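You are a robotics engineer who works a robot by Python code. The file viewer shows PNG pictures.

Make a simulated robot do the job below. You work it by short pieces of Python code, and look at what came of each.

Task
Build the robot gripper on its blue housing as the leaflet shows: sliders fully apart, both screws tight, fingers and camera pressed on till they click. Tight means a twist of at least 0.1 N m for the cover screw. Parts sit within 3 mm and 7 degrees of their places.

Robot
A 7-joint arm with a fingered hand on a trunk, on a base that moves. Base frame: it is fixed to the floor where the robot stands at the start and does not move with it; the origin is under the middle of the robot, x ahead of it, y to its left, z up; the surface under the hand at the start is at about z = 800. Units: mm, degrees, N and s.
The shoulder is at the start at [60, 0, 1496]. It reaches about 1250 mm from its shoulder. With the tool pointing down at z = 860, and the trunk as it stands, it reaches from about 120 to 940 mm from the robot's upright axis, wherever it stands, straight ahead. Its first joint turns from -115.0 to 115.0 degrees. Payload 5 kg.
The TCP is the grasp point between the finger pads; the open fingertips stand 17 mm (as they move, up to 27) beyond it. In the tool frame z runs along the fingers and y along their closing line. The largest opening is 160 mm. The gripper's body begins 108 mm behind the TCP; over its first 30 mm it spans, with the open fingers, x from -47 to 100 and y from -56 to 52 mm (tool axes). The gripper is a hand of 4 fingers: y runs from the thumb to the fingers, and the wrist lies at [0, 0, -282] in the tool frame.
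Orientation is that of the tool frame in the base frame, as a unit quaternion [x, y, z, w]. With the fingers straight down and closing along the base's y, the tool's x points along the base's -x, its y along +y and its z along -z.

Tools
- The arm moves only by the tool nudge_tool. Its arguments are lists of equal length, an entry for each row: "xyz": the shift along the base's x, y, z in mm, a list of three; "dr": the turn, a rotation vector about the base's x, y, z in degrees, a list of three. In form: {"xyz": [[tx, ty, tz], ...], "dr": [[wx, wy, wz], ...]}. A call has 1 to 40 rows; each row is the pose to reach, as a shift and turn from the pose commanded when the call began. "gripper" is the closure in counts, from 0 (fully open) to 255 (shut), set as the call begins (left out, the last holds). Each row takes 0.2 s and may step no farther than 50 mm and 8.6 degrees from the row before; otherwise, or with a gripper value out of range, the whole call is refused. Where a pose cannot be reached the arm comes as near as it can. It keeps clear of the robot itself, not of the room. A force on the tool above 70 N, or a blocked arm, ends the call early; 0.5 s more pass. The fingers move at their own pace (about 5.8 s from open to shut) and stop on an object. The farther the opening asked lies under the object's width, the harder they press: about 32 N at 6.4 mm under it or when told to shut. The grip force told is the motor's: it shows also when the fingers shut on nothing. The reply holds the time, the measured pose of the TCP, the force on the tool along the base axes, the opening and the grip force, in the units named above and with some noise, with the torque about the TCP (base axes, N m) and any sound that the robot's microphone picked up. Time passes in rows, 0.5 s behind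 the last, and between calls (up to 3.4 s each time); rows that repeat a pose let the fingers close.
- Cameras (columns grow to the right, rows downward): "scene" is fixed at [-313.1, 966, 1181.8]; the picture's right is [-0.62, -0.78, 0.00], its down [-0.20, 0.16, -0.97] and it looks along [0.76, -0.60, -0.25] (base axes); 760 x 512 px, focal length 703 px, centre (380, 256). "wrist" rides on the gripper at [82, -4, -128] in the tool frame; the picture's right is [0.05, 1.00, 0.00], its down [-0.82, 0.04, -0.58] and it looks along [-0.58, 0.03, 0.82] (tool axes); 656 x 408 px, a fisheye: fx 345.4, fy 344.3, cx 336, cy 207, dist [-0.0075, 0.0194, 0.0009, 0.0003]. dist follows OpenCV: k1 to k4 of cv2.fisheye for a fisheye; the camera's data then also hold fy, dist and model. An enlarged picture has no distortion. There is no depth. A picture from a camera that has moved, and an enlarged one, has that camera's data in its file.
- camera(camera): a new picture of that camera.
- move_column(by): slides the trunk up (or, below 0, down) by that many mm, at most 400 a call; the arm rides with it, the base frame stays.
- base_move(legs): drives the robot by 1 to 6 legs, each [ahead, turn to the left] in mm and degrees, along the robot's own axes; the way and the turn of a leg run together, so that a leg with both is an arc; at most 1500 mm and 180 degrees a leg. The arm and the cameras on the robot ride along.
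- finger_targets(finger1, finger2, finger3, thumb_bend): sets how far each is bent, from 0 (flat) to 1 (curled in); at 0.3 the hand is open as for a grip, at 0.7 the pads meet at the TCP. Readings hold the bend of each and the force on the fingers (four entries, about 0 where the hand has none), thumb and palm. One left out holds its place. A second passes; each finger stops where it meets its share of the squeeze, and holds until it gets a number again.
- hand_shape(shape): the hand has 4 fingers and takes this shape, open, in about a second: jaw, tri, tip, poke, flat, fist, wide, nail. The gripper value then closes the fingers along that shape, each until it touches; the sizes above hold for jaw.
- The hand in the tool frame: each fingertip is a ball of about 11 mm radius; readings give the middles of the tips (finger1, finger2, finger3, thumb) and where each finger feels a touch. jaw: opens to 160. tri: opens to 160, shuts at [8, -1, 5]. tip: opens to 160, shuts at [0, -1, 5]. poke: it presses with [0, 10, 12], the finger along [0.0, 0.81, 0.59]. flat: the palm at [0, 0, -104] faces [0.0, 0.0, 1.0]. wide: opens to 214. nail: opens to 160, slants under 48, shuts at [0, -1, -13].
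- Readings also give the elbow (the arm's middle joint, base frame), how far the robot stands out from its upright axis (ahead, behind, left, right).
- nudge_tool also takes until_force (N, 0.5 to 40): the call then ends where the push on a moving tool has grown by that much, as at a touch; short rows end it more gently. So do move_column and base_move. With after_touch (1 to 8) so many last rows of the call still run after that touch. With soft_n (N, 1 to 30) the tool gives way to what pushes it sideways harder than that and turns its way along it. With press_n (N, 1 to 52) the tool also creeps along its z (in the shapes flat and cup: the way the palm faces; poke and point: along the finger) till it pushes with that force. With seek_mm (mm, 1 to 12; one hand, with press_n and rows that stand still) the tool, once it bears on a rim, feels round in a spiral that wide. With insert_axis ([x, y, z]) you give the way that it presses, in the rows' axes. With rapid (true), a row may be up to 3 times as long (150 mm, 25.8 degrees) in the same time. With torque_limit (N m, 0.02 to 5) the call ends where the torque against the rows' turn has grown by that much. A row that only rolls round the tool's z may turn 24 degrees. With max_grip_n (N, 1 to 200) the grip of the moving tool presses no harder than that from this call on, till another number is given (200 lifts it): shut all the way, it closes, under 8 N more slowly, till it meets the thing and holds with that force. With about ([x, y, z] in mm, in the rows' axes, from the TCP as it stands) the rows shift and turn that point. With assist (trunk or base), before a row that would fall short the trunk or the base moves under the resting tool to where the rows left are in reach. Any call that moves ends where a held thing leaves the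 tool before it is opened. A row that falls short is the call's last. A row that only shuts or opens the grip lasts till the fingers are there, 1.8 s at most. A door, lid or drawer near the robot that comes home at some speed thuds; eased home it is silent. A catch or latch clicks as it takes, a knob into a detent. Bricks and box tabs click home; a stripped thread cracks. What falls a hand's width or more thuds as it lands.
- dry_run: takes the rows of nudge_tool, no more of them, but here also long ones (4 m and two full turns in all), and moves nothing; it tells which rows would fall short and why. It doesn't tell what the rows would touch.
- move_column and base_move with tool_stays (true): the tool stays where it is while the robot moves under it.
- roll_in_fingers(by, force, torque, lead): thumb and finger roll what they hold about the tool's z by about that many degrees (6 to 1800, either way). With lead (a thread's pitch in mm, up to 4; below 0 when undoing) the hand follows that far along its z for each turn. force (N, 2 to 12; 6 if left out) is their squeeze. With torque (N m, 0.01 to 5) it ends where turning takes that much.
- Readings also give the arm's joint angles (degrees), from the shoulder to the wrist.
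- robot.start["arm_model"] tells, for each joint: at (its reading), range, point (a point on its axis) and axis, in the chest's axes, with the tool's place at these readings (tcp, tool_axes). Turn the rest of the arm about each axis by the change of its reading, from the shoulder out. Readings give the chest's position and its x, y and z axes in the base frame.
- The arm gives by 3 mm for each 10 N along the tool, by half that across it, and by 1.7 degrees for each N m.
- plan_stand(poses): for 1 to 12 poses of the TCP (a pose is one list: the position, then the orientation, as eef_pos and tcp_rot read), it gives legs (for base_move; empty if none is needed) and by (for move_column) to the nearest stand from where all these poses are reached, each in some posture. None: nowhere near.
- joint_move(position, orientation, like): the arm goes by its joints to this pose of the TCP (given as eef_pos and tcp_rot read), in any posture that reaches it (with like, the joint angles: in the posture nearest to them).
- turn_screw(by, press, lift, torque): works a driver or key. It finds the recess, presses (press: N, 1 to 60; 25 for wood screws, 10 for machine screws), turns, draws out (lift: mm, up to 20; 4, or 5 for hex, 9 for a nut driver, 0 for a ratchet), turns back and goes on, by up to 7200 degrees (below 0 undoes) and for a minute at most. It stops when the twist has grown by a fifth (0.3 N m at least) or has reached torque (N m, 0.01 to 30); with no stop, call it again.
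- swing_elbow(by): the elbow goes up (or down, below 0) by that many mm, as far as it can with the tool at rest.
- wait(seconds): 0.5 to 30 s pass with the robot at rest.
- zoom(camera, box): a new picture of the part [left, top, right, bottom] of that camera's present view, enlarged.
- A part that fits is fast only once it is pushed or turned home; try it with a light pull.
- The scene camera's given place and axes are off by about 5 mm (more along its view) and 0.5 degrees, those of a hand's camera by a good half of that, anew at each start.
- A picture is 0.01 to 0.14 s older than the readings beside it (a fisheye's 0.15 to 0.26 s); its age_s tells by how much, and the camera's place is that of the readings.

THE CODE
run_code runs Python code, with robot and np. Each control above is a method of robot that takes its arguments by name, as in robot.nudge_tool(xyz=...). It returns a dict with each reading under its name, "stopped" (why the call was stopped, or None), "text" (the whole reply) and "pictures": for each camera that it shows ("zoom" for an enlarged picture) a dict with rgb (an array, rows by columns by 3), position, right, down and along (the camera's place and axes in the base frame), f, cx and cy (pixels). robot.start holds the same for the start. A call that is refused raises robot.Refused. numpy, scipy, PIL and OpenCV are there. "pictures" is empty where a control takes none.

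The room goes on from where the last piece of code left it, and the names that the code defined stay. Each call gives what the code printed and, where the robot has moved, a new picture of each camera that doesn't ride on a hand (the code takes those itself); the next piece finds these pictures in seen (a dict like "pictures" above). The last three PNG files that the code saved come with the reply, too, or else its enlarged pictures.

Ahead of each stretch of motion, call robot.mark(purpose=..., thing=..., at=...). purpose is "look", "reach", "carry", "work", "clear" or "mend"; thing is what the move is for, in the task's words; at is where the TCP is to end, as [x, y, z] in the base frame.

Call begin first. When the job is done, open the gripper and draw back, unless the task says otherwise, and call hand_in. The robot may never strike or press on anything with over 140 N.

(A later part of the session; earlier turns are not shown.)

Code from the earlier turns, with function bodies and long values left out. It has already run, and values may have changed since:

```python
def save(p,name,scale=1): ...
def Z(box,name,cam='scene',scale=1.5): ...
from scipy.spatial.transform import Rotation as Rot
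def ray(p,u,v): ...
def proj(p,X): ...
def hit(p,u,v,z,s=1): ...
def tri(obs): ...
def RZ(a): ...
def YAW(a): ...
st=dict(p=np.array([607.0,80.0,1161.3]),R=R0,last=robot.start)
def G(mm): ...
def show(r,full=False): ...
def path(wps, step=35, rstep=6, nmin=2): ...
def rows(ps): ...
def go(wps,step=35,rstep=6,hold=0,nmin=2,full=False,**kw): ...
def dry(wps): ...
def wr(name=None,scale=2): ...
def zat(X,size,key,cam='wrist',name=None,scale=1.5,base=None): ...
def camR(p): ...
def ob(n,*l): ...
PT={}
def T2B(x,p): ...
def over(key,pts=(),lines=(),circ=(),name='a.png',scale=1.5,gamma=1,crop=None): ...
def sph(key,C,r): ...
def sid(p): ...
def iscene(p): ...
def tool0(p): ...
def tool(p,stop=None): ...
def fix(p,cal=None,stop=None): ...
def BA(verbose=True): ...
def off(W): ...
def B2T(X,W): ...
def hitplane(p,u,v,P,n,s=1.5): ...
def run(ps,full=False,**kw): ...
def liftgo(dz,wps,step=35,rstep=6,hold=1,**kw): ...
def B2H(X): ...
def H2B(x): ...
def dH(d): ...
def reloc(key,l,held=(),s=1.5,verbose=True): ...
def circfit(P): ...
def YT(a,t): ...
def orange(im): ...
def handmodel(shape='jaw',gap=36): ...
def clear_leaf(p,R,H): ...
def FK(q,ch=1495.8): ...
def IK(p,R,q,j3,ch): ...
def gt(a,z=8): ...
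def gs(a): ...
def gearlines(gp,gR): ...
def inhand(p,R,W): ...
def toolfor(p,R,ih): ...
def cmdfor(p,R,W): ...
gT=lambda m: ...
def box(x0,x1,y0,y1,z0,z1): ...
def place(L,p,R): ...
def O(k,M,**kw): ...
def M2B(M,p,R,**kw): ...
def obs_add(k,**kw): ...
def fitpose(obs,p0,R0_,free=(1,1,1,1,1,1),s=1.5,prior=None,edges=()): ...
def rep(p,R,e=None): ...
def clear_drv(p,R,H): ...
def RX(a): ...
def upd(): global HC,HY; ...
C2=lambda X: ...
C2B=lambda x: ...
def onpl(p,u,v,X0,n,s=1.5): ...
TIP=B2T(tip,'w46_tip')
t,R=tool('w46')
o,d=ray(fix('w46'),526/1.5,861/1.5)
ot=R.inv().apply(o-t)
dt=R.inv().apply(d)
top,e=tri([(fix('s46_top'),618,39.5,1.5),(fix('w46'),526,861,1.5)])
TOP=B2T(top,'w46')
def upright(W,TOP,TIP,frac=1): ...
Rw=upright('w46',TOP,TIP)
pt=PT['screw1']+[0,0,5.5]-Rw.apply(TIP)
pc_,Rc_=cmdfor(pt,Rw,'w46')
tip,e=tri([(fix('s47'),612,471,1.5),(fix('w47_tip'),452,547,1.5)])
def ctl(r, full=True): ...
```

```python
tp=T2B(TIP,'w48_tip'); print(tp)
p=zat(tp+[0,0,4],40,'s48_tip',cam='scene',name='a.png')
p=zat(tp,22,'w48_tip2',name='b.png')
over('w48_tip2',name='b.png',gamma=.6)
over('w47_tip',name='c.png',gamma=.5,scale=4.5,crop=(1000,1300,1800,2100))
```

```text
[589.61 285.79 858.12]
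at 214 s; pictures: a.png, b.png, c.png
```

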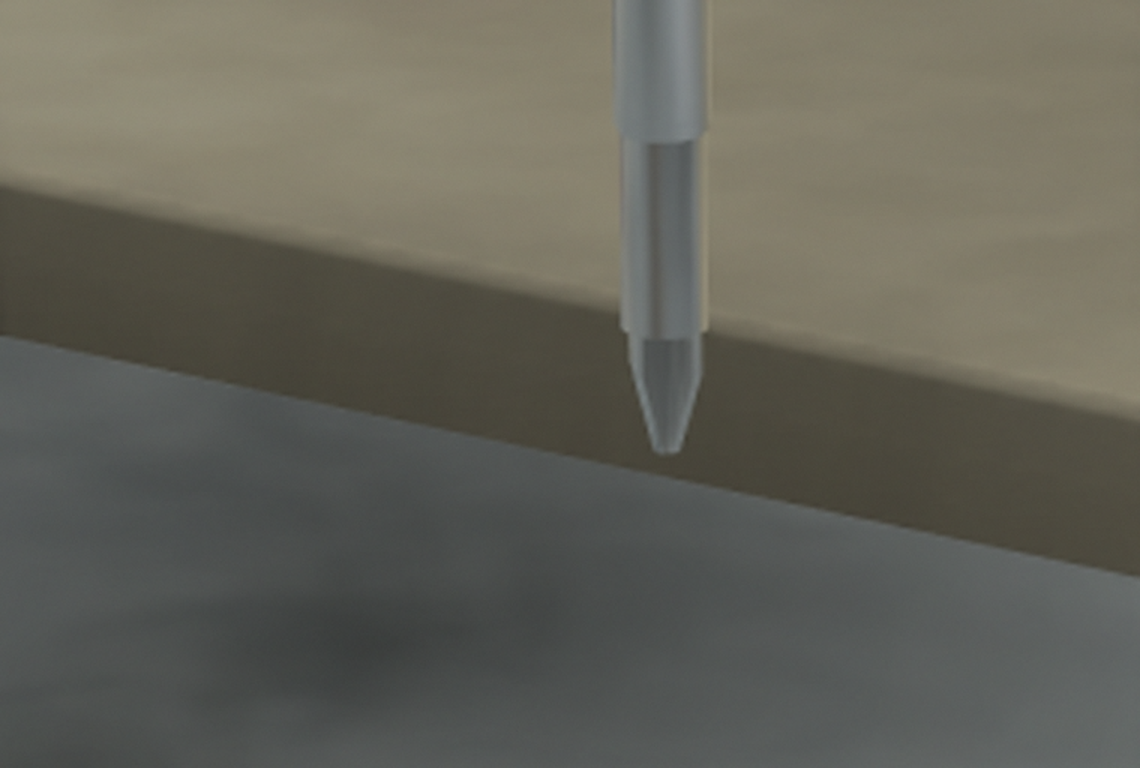

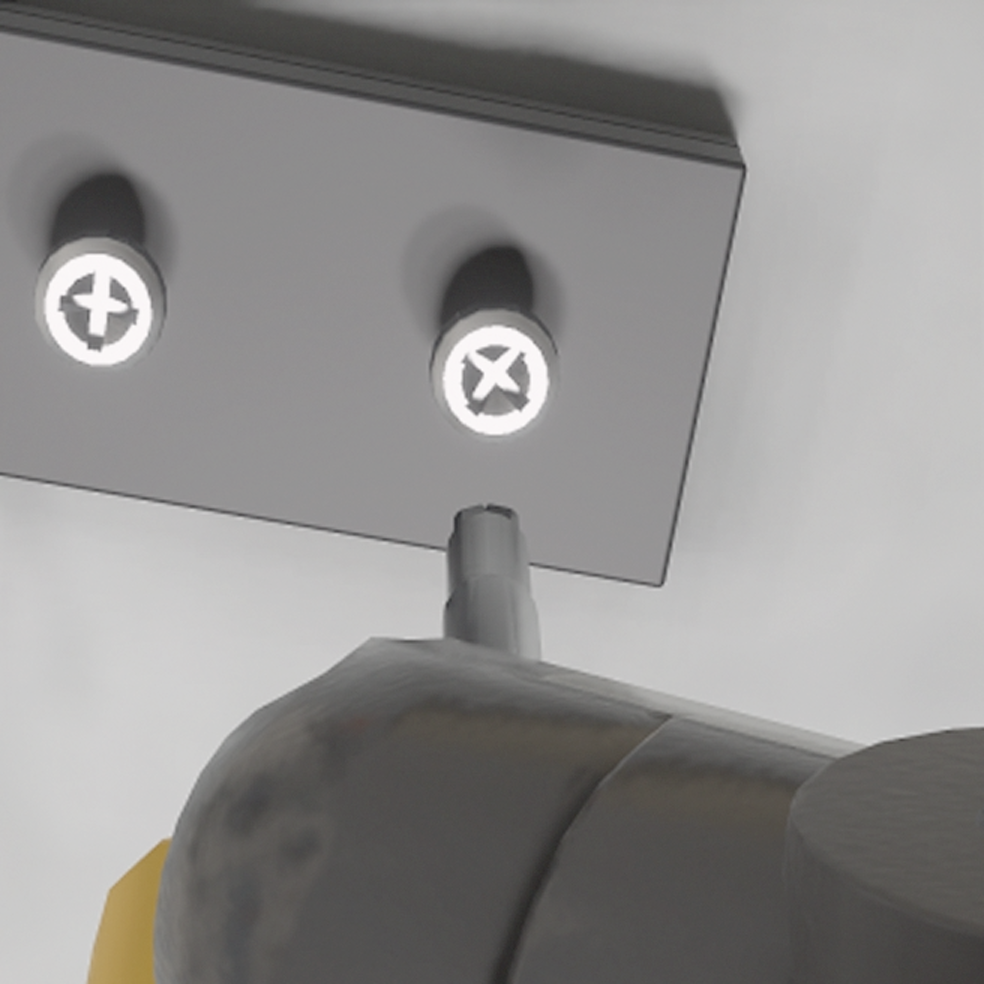

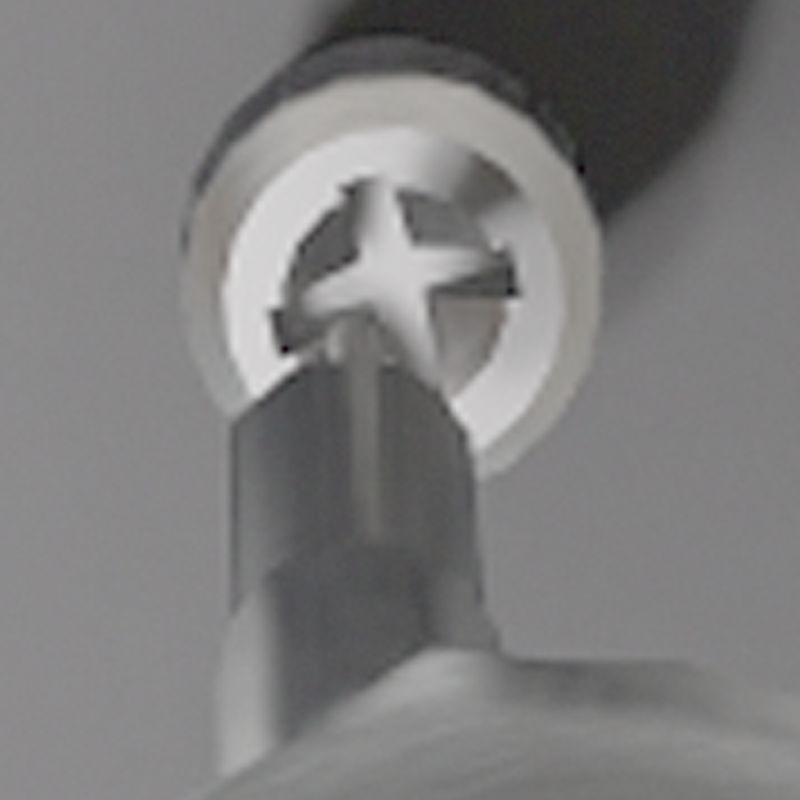

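```python
# holder corners (top) as extra landmarks
for nm,u1,u2,u3 in [('hold_a',(785,689),(304,754),(315,837)),('hold_b',(826,577),(724,651),(711,741))]:
    X,e=tri([(fix('s47'),*u1,1.5),(fix('w47_tip'),*u2,1.5),(fix('w46_tip'),*u3,1.5)]); PT[nm]=X; print(nm,X,e)
reloc('w48_tip',[('screw2',76,427),('hold_a',640,702),('hold_b',721,287)])
s1,e=tri([(fix('s48'),615,516,1.5),(fix('w48_tip'),474,497.5,1.5)]); print('screw1 now',s1,e,s1-PT['screw1'])
tip,e=tri([(fix('s48'),597,162,1.5),(fix('w48_tip'),464,632,1.5)]); print('tip',tip,e,'in tool',B2T(tip,'w48_tip'),'to screw',PT['screw1']-tip)
zat([589,285,1015],200,'s48_top',cam='scene',name='a.png')
```

```text
hold_a [563.06 282.36 812.35] [0.23, 0.14, 0.09]
hold_b [588.19 257.44 812.24] [0.11, 0.07, 0.11]
reloc [-0.68 -0.    0.4   0.01  0.02  0.01] res [0.12 0.19 0.22] tool [ 589.23  290.13 1012.71] cmd-tool [-1.03 -1.23 -0.81]
screw1 now [588.54 283.01 823.52] [0.08, 0.08] [0.48 0.56 0.12]
tip [588.85 284.83 859.53] [0.06, 0.06] in tool [  2.83  -0.61 153.25] to screw [ -0.79  -2.38 -36.12]
at 214 s; pictures: a.png
```

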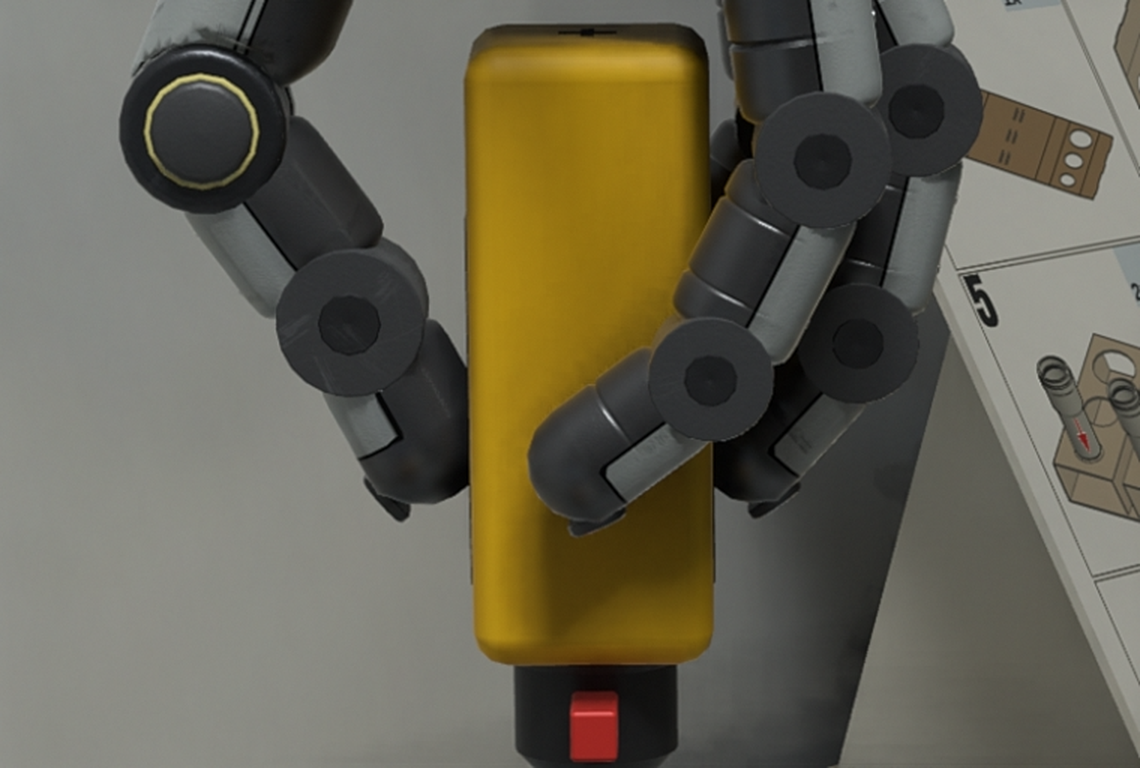

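```python
TIP=B2T(tip,'w48_tip')
top,e=tri([(fix('s48_top'),587,32,1.5),(fix('w48'),496,844,1.5)]); TOP=B2T(top,'w48'); print(TOP,e,np.linalg.norm(TOP-TIP))
Rw=RZ(90)*upright('w48',TOP,TIP); print((upright('w48',TOP,TIP)*tool('w48')[1].inv()).as_rotvec(degrees=True))
aim=PT['screw1']*.4+s1*.6
pt=aim+[0,0,3.5]-Rw.apply(TIP)
pc_,Rc_=cmdfor(pt,Rw,'w48')
robot.mark(purpose='mend',thing='first screw: centre the bit again',at=[float(x) for x in np.round(pc_)])
r=go([(pc_,Rc_)],8,8,hold=3)
zat([589,282,835],110,'s49',cam='scene',name='a.png')
zat([590,283,828],60,'w49_tip',name='b.png')
over('w49_tip',name='c.png',gamma=.5,scale=4.5,crop=(1000,1200,1800,2000))
```

```text
[ -1.52   4.77 -66.84] [0.08, 0.08] 220.19381485961995
[ 1.1   0.64 -0.  ]
t 217.5 cmd [584.96 283.64 979.4 ] meas [585.0, 284.3, 980.5] rerr [-0.12  0.03  0.  ] F [-0.3, 0.5, -3.7] T [0.0, 0.0, 0.0] gap 22.2 grip 32.1 stop None
   {'mean force': [0.29, -0.02, -3.12], 'touch': [[20.1, 19.8, -14.7], [0.1, 23.8, 6.5], [-21.1, 21.3, -11.6], [-0.1, -17.5, 3.4]], "joints allow a turn about the tool's z of": [160.0, -290.0]}
at 218 s; pictures: scene, a.png, b.png, c.png
```

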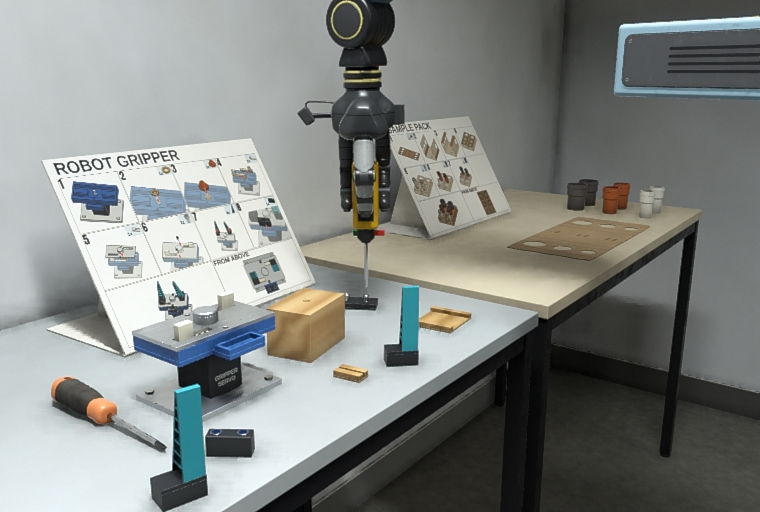

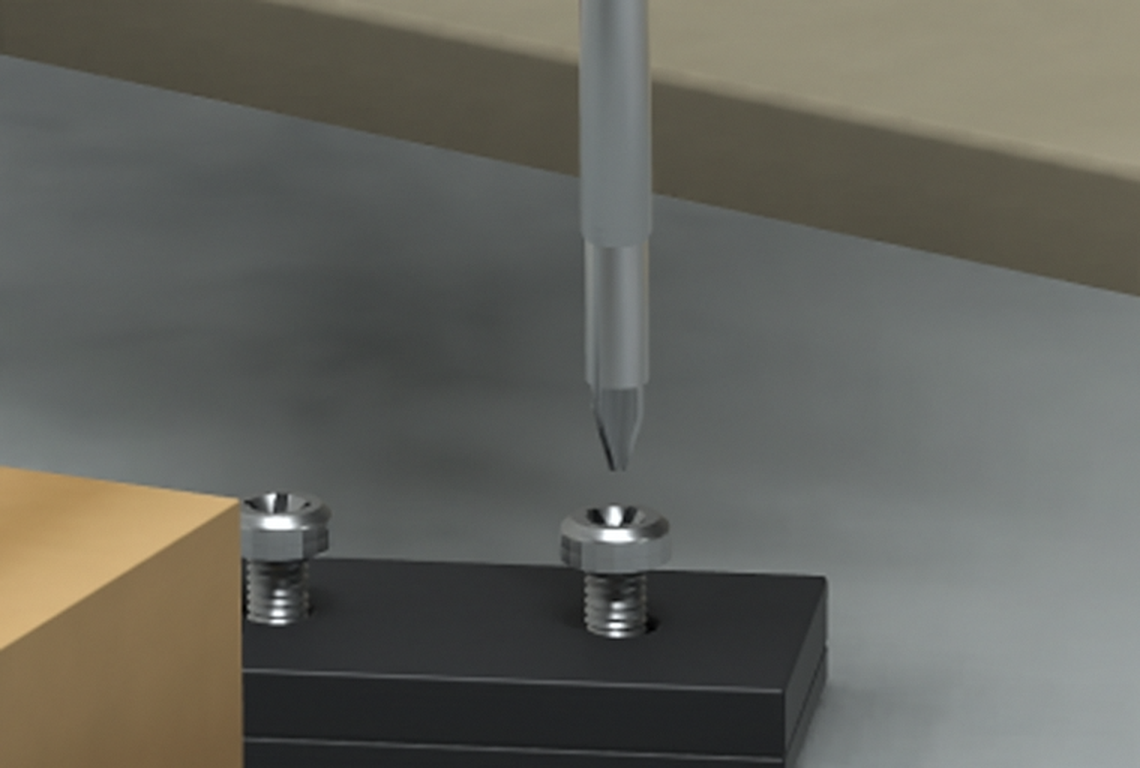

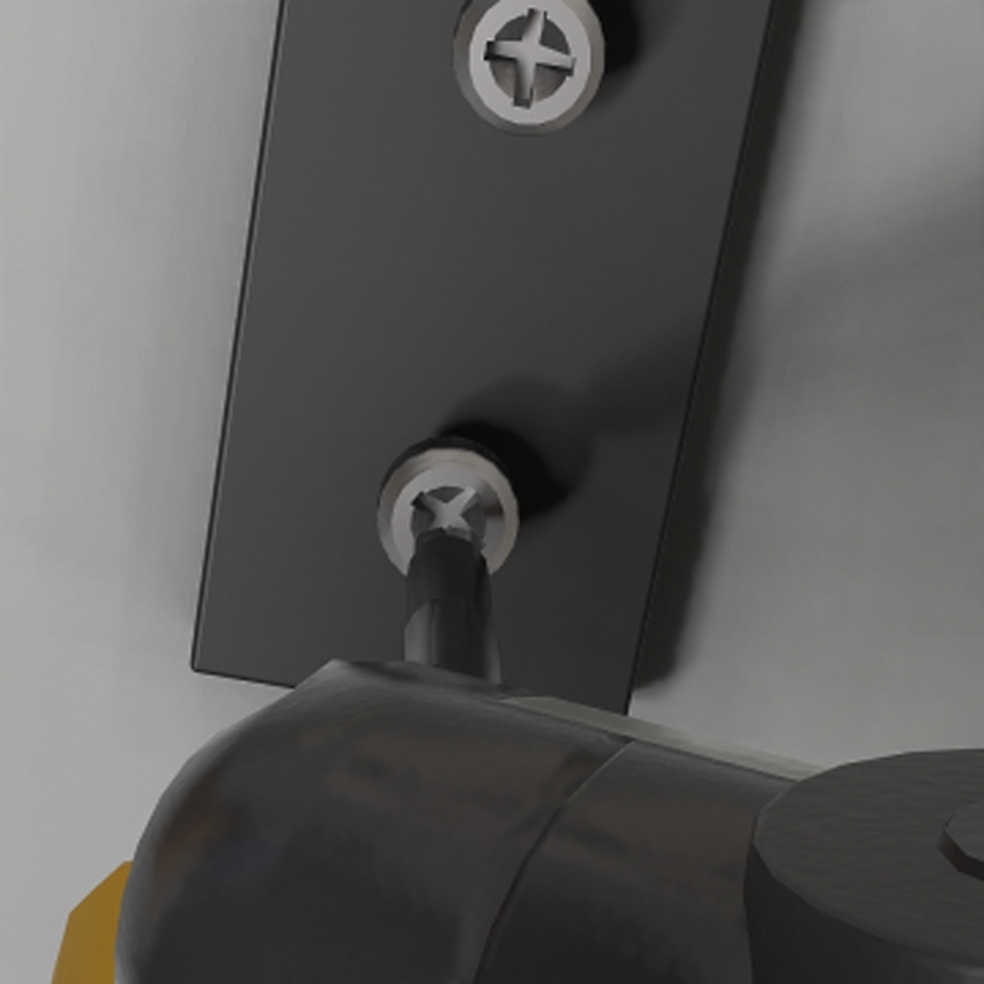

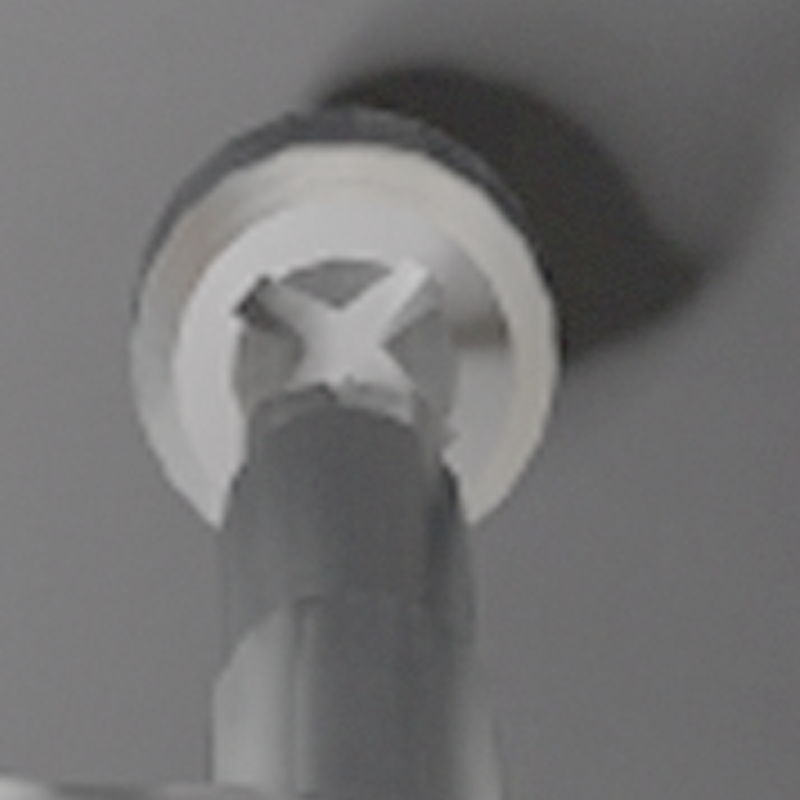

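```python
p0=st['p'].copy()
robot.mark(purpose='work',thing='set the bit into the first screw',at=[float(x) for x in np.round(p0-[0,0,9])])
r=run([(p0-[0,0,z],st['R']) for z in (2,4,5,6,7,8,8.7,9.4,10.1,10.8)],until_force=3.5,full=True)
zat([589,282,835],110,'s50',cam='scene',name='a.png')
zat([590,283,828],60,'w50_tip',name='b.png')
```

```text
t 220.0 cmd [585.5 284.2 972.6] meas [585.5, 284.2, 972.6] rerr [-0.12  0.03  0.  ] F [-0.2, -0.8, -1.1] T [0.02, 0.01, 0.01] gap 22.2 grip 32.1 stop stopped in row 10: the force on the tool changed by as much as was asked; the commanded pose now lies on the row's line, as far along as the tool got
   {'touch': [[21.1, 20.2, -14.4], [0.8, 24.3, 6.6], [-21.0, 21.6, -11.9], [-0.2, -17.9, 3.0]], "joints allow a turn about the tool's z of": [160.0, -290.0], 'stopped in row 10': "the force on the tool changed by as much as was asked; the commanded pose now lies on the row's line, as far along as the tool got"}
time: 220.0
eef_pos: [585.5, 284.2, 972.6]
tcp_rot: [0.898, 0.44, -0.004, 0.015]
wrist_force: [-0.2, -0.8, -1.1]
torque: [0.02, 0.01, 0.01]
finger_gap: 22.2
grasp_force: 32.1
shape: jaw
bend: [0.75, 0.6, 0.73, 0.61]
finger forces: [5.5, 13.3, 8.7, 0.0, 25.2, 0.0]
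fingertips: [[29.8, -3.4, 0.7], [-0.5, 30.8, 6.4], [-30.2, 2.5, 4.0], [-0.1, -26.7, 3.0]]
touch: [[21.1, 20.2, -14.4], [0.8, 24.3, 6.6], [-21.0, 21.6, -11.9], [-0.2, -17.9, 3.0]]
joint angles: [-35.2, 45.7, -7.3, 112.5, 9.0, 22.9, 59.6]
elbow: [382.2, 218.8, 1665.6]
joints allow a turn about the tool's z of: [160.0, -290.0]
trunk travel left (down, up): [-700.0, 290.0]
robot x, y, heading: [0.7, -1.3, -0.1]
stands out: [656.0, 310.0, 422.0, 350.0]
chest position: [0.6, -0.7, 1346.2]
chest axes: [[1.0, 0.0, -0.0001], [0.0, 1.0, -0.0002], [0.0001, 0.0002, 1.0]]
stopped in row 10: the force on the tool changed by as much as was asked; the commanded pose now lies on the row's line, as far along as the tool got
at 220 s; pictures: scene, a.png, b.png
```

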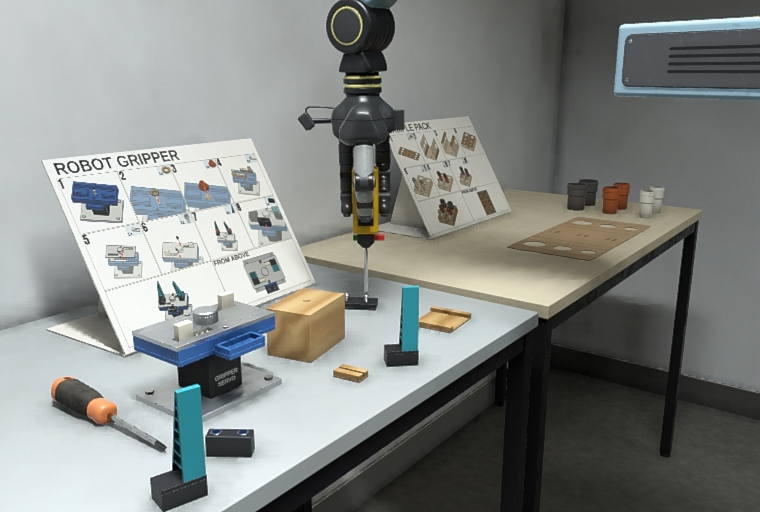

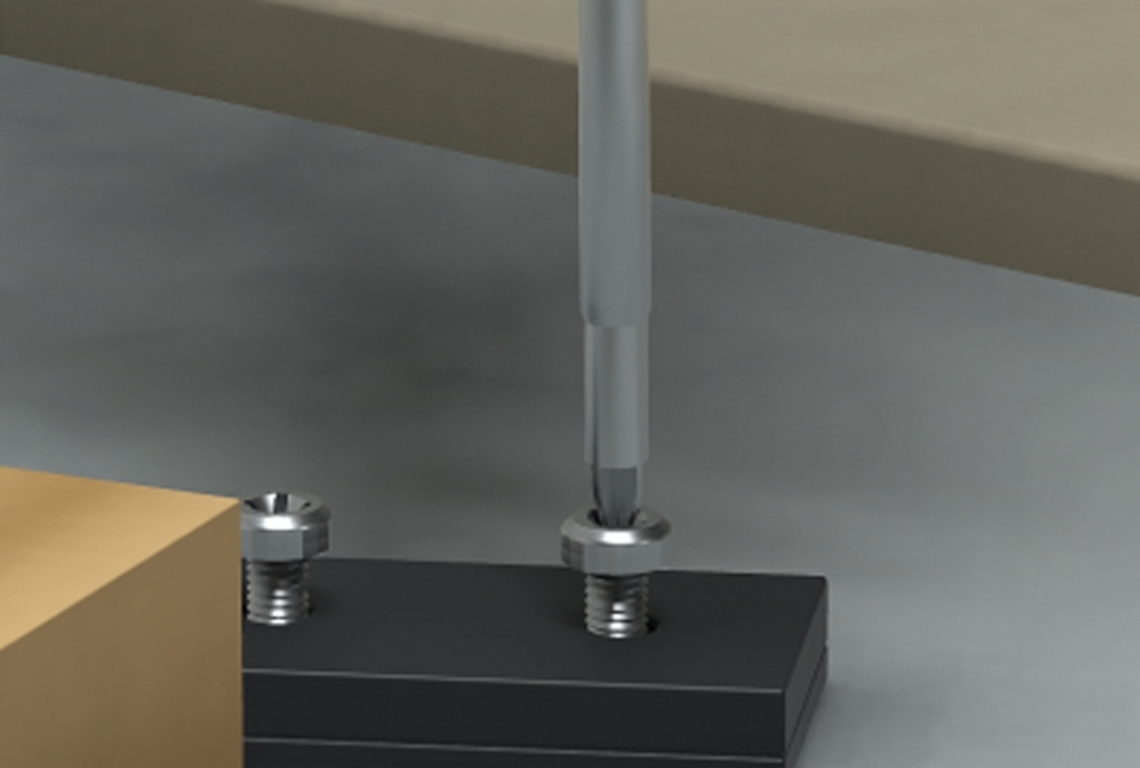

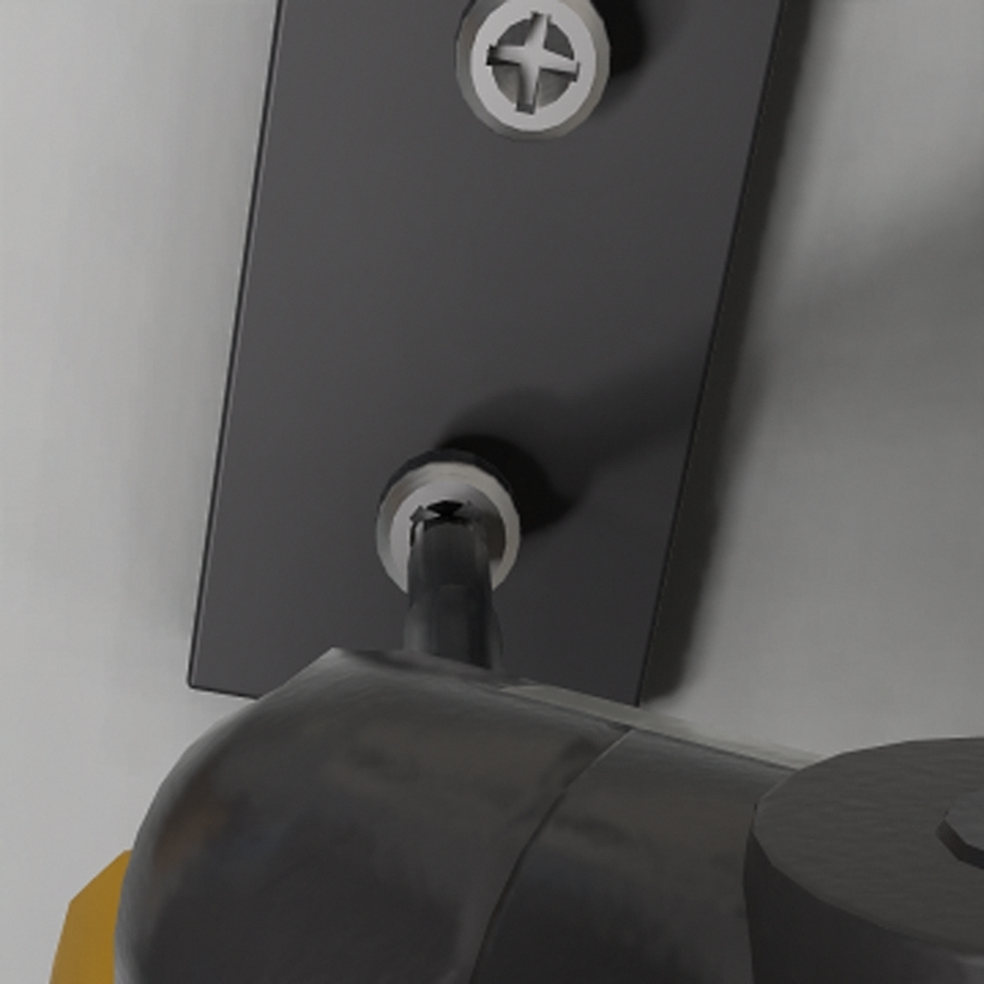

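```python
p0=st['p'].copy()
robot.mark(purpose='carry',thing='first screw to the cover hole',at=[408,627,1062])
r=run([(p0+[0,0,z],st['R']) for z in (1,2.5,4.5,7,10,13,16,19,21,21)])
zat([589,282,835],110,'s51',cam='scene',name='a.png')
zat([590,283,835],60,'w51_tip',name='b.png')
```

```text
t 222.2 cmd [585.5 284.2 993.6] meas [585.1, 284.4, 993.7] rerr [-0.12  0.03  0.  ] F [-0.1, 0.0, -3.1] T [0.0, 0.02, -0.02] gap 22.2 grip 31.4 stop None
   {'touch': [[21.2, 20.0, -14.0], [-0.1, 24.1, 6.8], [-20.6, 20.5, -11.6], [0.0, -18.3, 2.1]], "joints allow a turn about the tool's z of": [160.0, -290.0]}
at 222 s; pictures: scene, a.png, b.png
```

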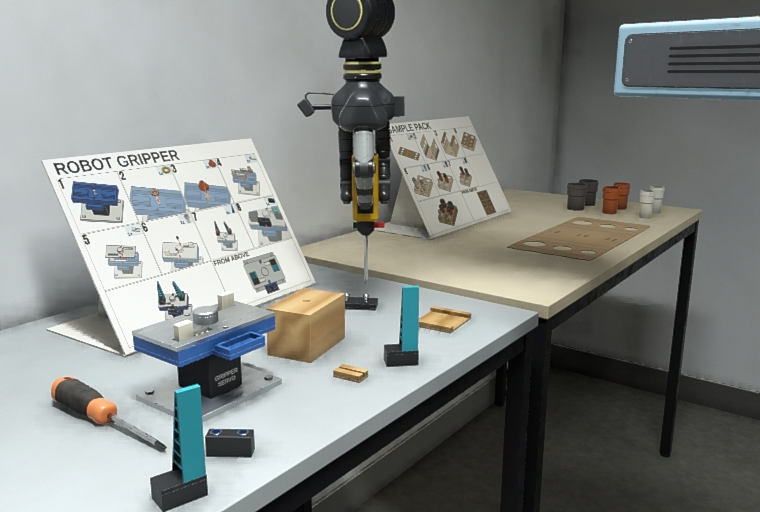

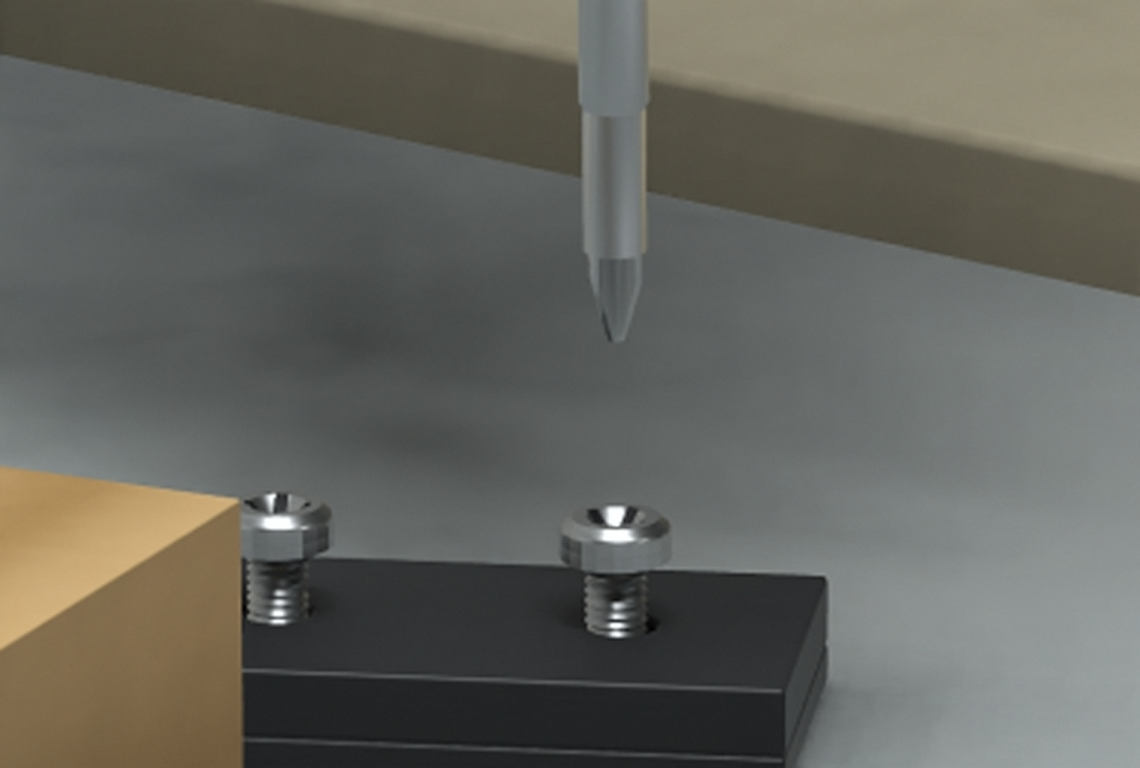

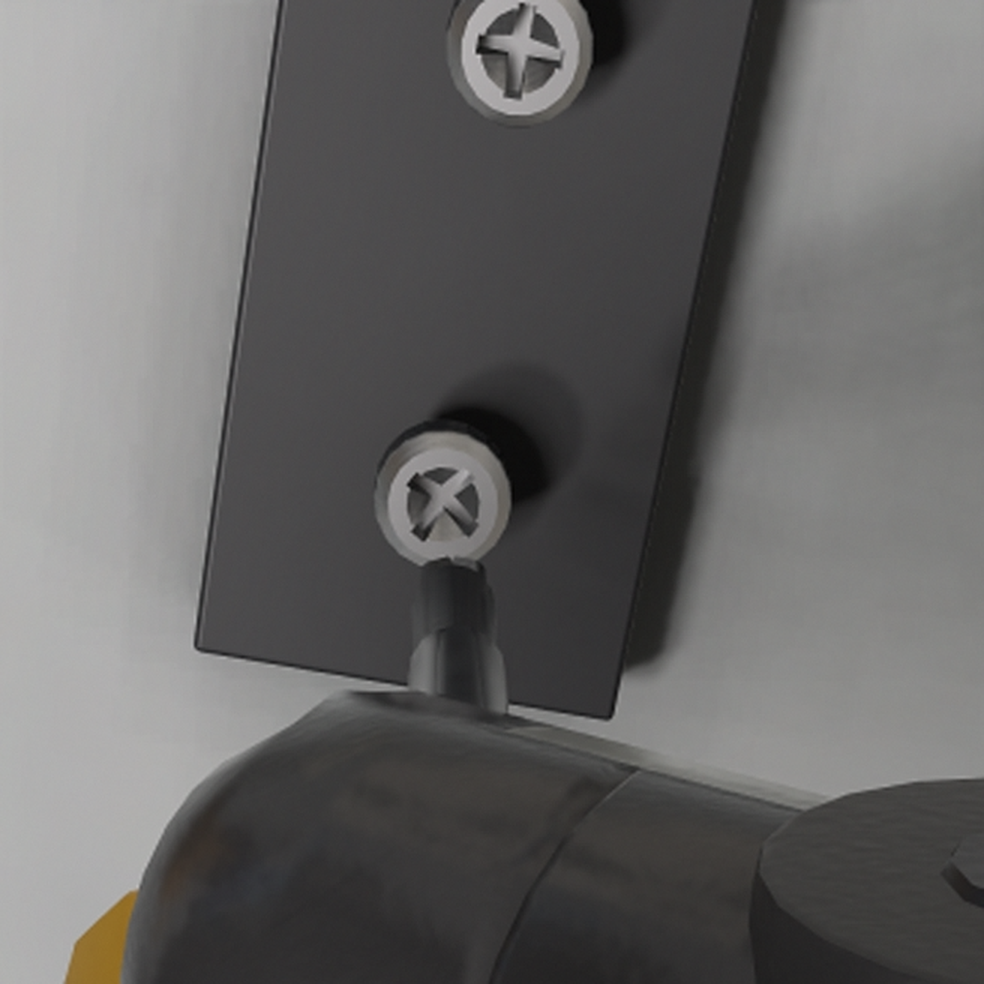

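```python
reloc('w51_tip',[('screw2',519,52),('hold_a',197,648),('hold_b',612,718)])
s1,e=tri([(fix('s51'),615.5,516.5,1.5),(fix('w51_tip'),443,504,1.5)]); print('screw1 now',s1,e,s1-PT['screw1'])
tip,e=tri([(fix('s51'),615,341,1.5),(fix('w51_tip'),452,568,1.5)]); print('tip',tip,e,'in tool',B2T(tip,'w51_tip'),'to screw',s1-tip)
d=(PT['screw1']*.6+s1*.4-tip)*[1,1,0]; print(d)
p0=st['p'].copy()
robot.mark(purpose='mend',thing='first screw: seat the bit more firmly',at=[585,284,972])
r=run([(p0+d-[0,0,z],st['R']) for z in (4,9,13,16,18,19.5,20.5)],until_force=4)
r=run([(st['p'].copy(),st['R'])]*6,press_n=7.5,insert_axis=[0,0,-1],full=True)
zat([589,282,835],110,'s52',cam='scene',name='a.png')
zat([590,283,828],60,'w52_tip',name='b.png')
```

```text
reloc [ 0.55  0.14 -0.37  0.   -0.02  0.01] res [0.03 0.09 0.07] tool [586.64 285.26 992.93] cmd-tool [-1.14 -1.06  0.67]
screw1 now [588.46 283.07 823.51] [0.04, 0.04] [0.4  0.62 0.1 ]
tip [588.94 282.96 841.09] [0.19, 0.19] in tool [  2.97  -0.58 151.85] to screw [ -0.49   0.11 -17.58]
[-0.72 -0.26 -0.  ]
t 223.8 cmd [584.78 283.94 973.1 ] meas [583.6, 285.0, 972.4] rerr [-0.12  0.03  0.  ] F [0.6, 0.2, -3.5] T [0.04, 0.0, 0.02] gap 22.2 grip 31.7 stop None
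   {'touch': [[21.4, 20.2, -13.7], [0.7, 23.9, 6.9], [-21.0, 21.3, -13.0], [-0.2, -18.1, 3.6]], "joints allow a turn about the tool's z of": [160.0, -290.0]}
t 225.1 cmd [583.8 284.2 972.6] meas [583.8, 284.2, 972.6] rerr [-0.07 -0.07  0.  ] F [-1.3, 0.3, 3.9] T [0.0, -0.02, 0.02] gap 22.2 grip 31.9 stop None
   {'mean force': [0.06, -0.11, 3.95], 'touch': [[21.2, 20.7, -14.3], [-0.7, 23.9, 6.0], [-21.7, 21.2, -12.1], [0.4, -18.0, 1.7]], "joints allow a turn about the tool's z of": [160.0, -290.0]}
time: 225.1
eef_pos: [583.8, 284.2, 972.6]
tcp_rot: [0.898, 0.44, -0.003, 0.015]
wrist_force: [-1.3, 0.3, 3.9]
mean force: [0.06, -0.11, 3.95]
torque: [0.0, -0.02, 0.02]
finger_gap: 22.2
grasp_force: 31.9
shape: jaw
bend: [0.75, 0.6, 0.73, 0.61]
finger forces: [5.5, 13.5, 8.7, 0.1, 25.8, 0.0]
fingertips: [[29.8, -3.4, 0.7], [-0.5, 30.8, 6.4], [-30.2, 2.5, 4.0], [-0.1, -26.7, 3.0]]
touch: [[21.2, 20.7, -14.3], [-0.7, 23.9, 6.0], [-21.7, 21.2, -12.1], [0.4, -18.0, 1.7]]
joint angles: [-35.2, 45.7, -7.4, 112.6, 9.1, 22.7, 59.4]
elbow: [379.2, 218.8, 1665.0]
joints allow a turn about the tool's z of: [160.0, -290.0]
trunk travel left (down, up): [-700.0, 290.0]
robot x, y, heading: [0.7, -1.3, -0.1]
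stands out: [655.0, 310.0, 422.0, 350.0]
chest position: [0.4, -0.7, 1346.2]
chest axes: [[1.0, 0.0, 0.0], [0.0, 1.0, -0.0002], [0.0, 0.0002, 1.0]]
at 226 s; pictures: scene, a.png, b.png
```

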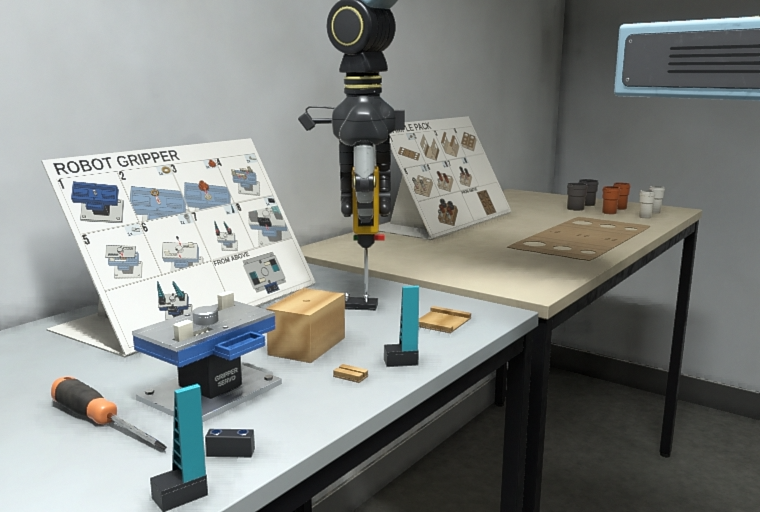

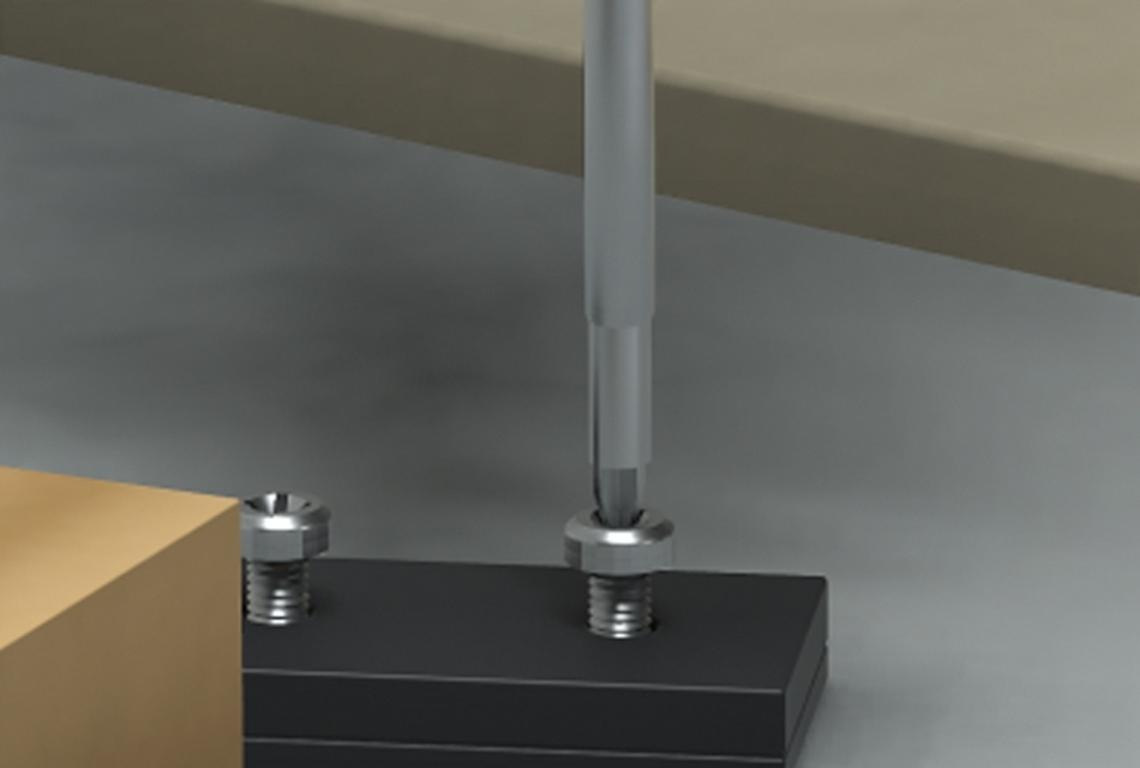

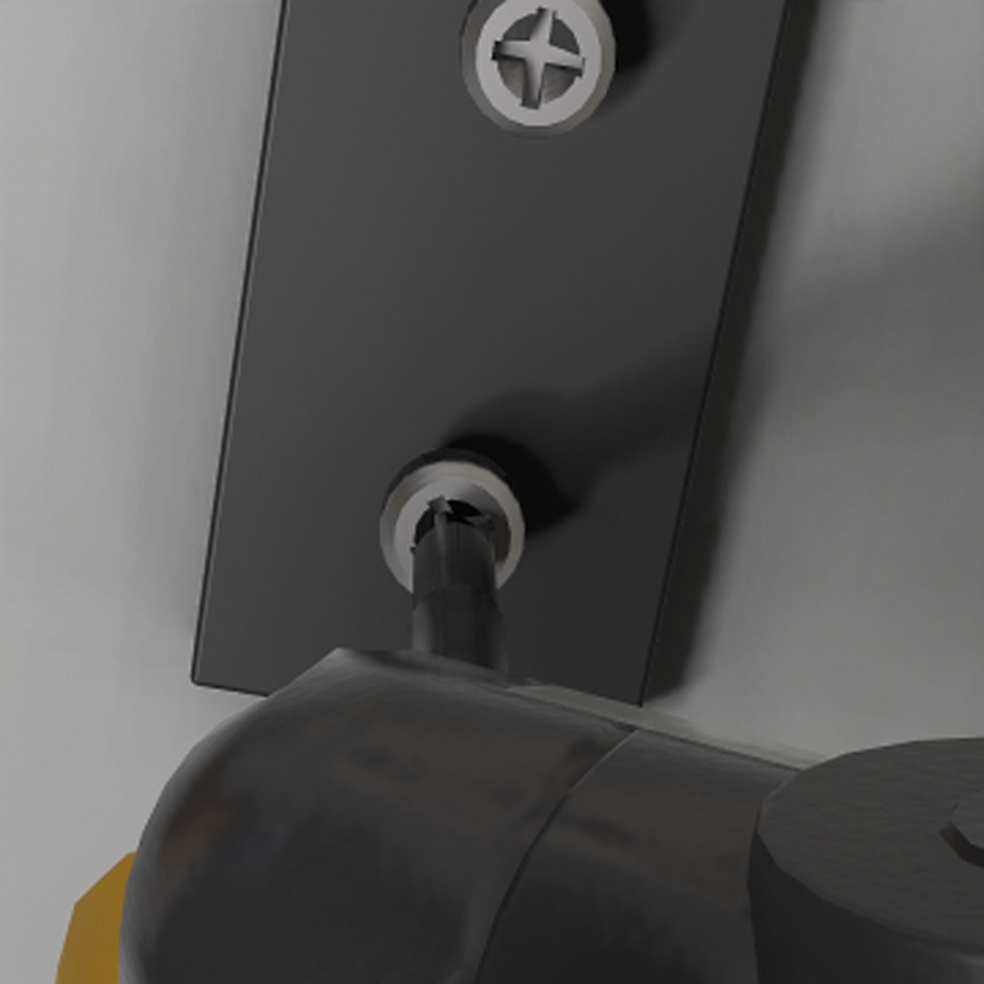

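```python
p0=st['p'].copy()
r=run([(p0+[0,0,z],st['R']) for z in (1.5,3,4,5,6.5,8,9)],full=True)
zat([589,282,835],110,'s53',cam='scene',name='a.png')
zat([590,283,828],60,'w53_tip',name='b.png')
```

```text
t 231.4 cmd [583.8 284.2 981.6] meas [585.9, 283.5, 979.1] rerr [-0.12  0.03  0.  ] F [0.6, 0.8, -3.5] T [-0.03, 0.01, 0.01] gap 22.2 grip 32.1 stop None
   {'touch': [[21.5, 20.1, -14.5], [0.4, 23.6, 6.2], [-21.4, 21.0, -11.4], [0.1, -17.4, 3.3]], "joints allow a turn about the tool's z of": [160.0, -290.0]}
time: 231.4
eef_pos: [585.9, 283.5, 979.1]
tcp_rot: [0.898, 0.44, -0.004, 0.015]
wrist_force: [0.6, 0.8, -3.5]
torque: [-0.03, 0.01, 0.01]
finger_gap: 22.2
grasp_force: 32.1
shape: jaw
bend: [0.75, 0.6, 0.73, 0.61]
finger forces: [5.6, 13.3, 8.7, 0.0, 25.2, 0.1]
fingertips: [[29.8, -3.4, 0.7], [-0.5, 30.8, 6.4], [-30.2, 2.5, 4.0], [-0.1, -26.7, 3.0]]
touch: [[21.5, 20.1, -14.5], [0.4, 23.6, 6.2], [-21.4, 21.0, -11.4], [0.1, -17.4, 3.3]]
joint angles: [-35.2, 45.1, -7.5, 112.7, 9.1, 23.3, 59.4]
elbow: [378.7, 216.9, 1667.6]
joints allow a turn about the tool's z of: [160.0, -290.0]
trunk travel left (down, up): [-700.0, 290.0]
robot x, y, heading: [0.7, -1.3, -0.1]
stands out: [656.0, 310.0, 422.0, 350.0]
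chest position: [0.7, -0.6, 1346.2]
chest axes: [[1.0, 0.0, -0.0002], [0.0, 1.0, -0.0003], [0.0002, 0.0003, 1.0]]
at 231 s; pictures: scene, a.png, b.png
```

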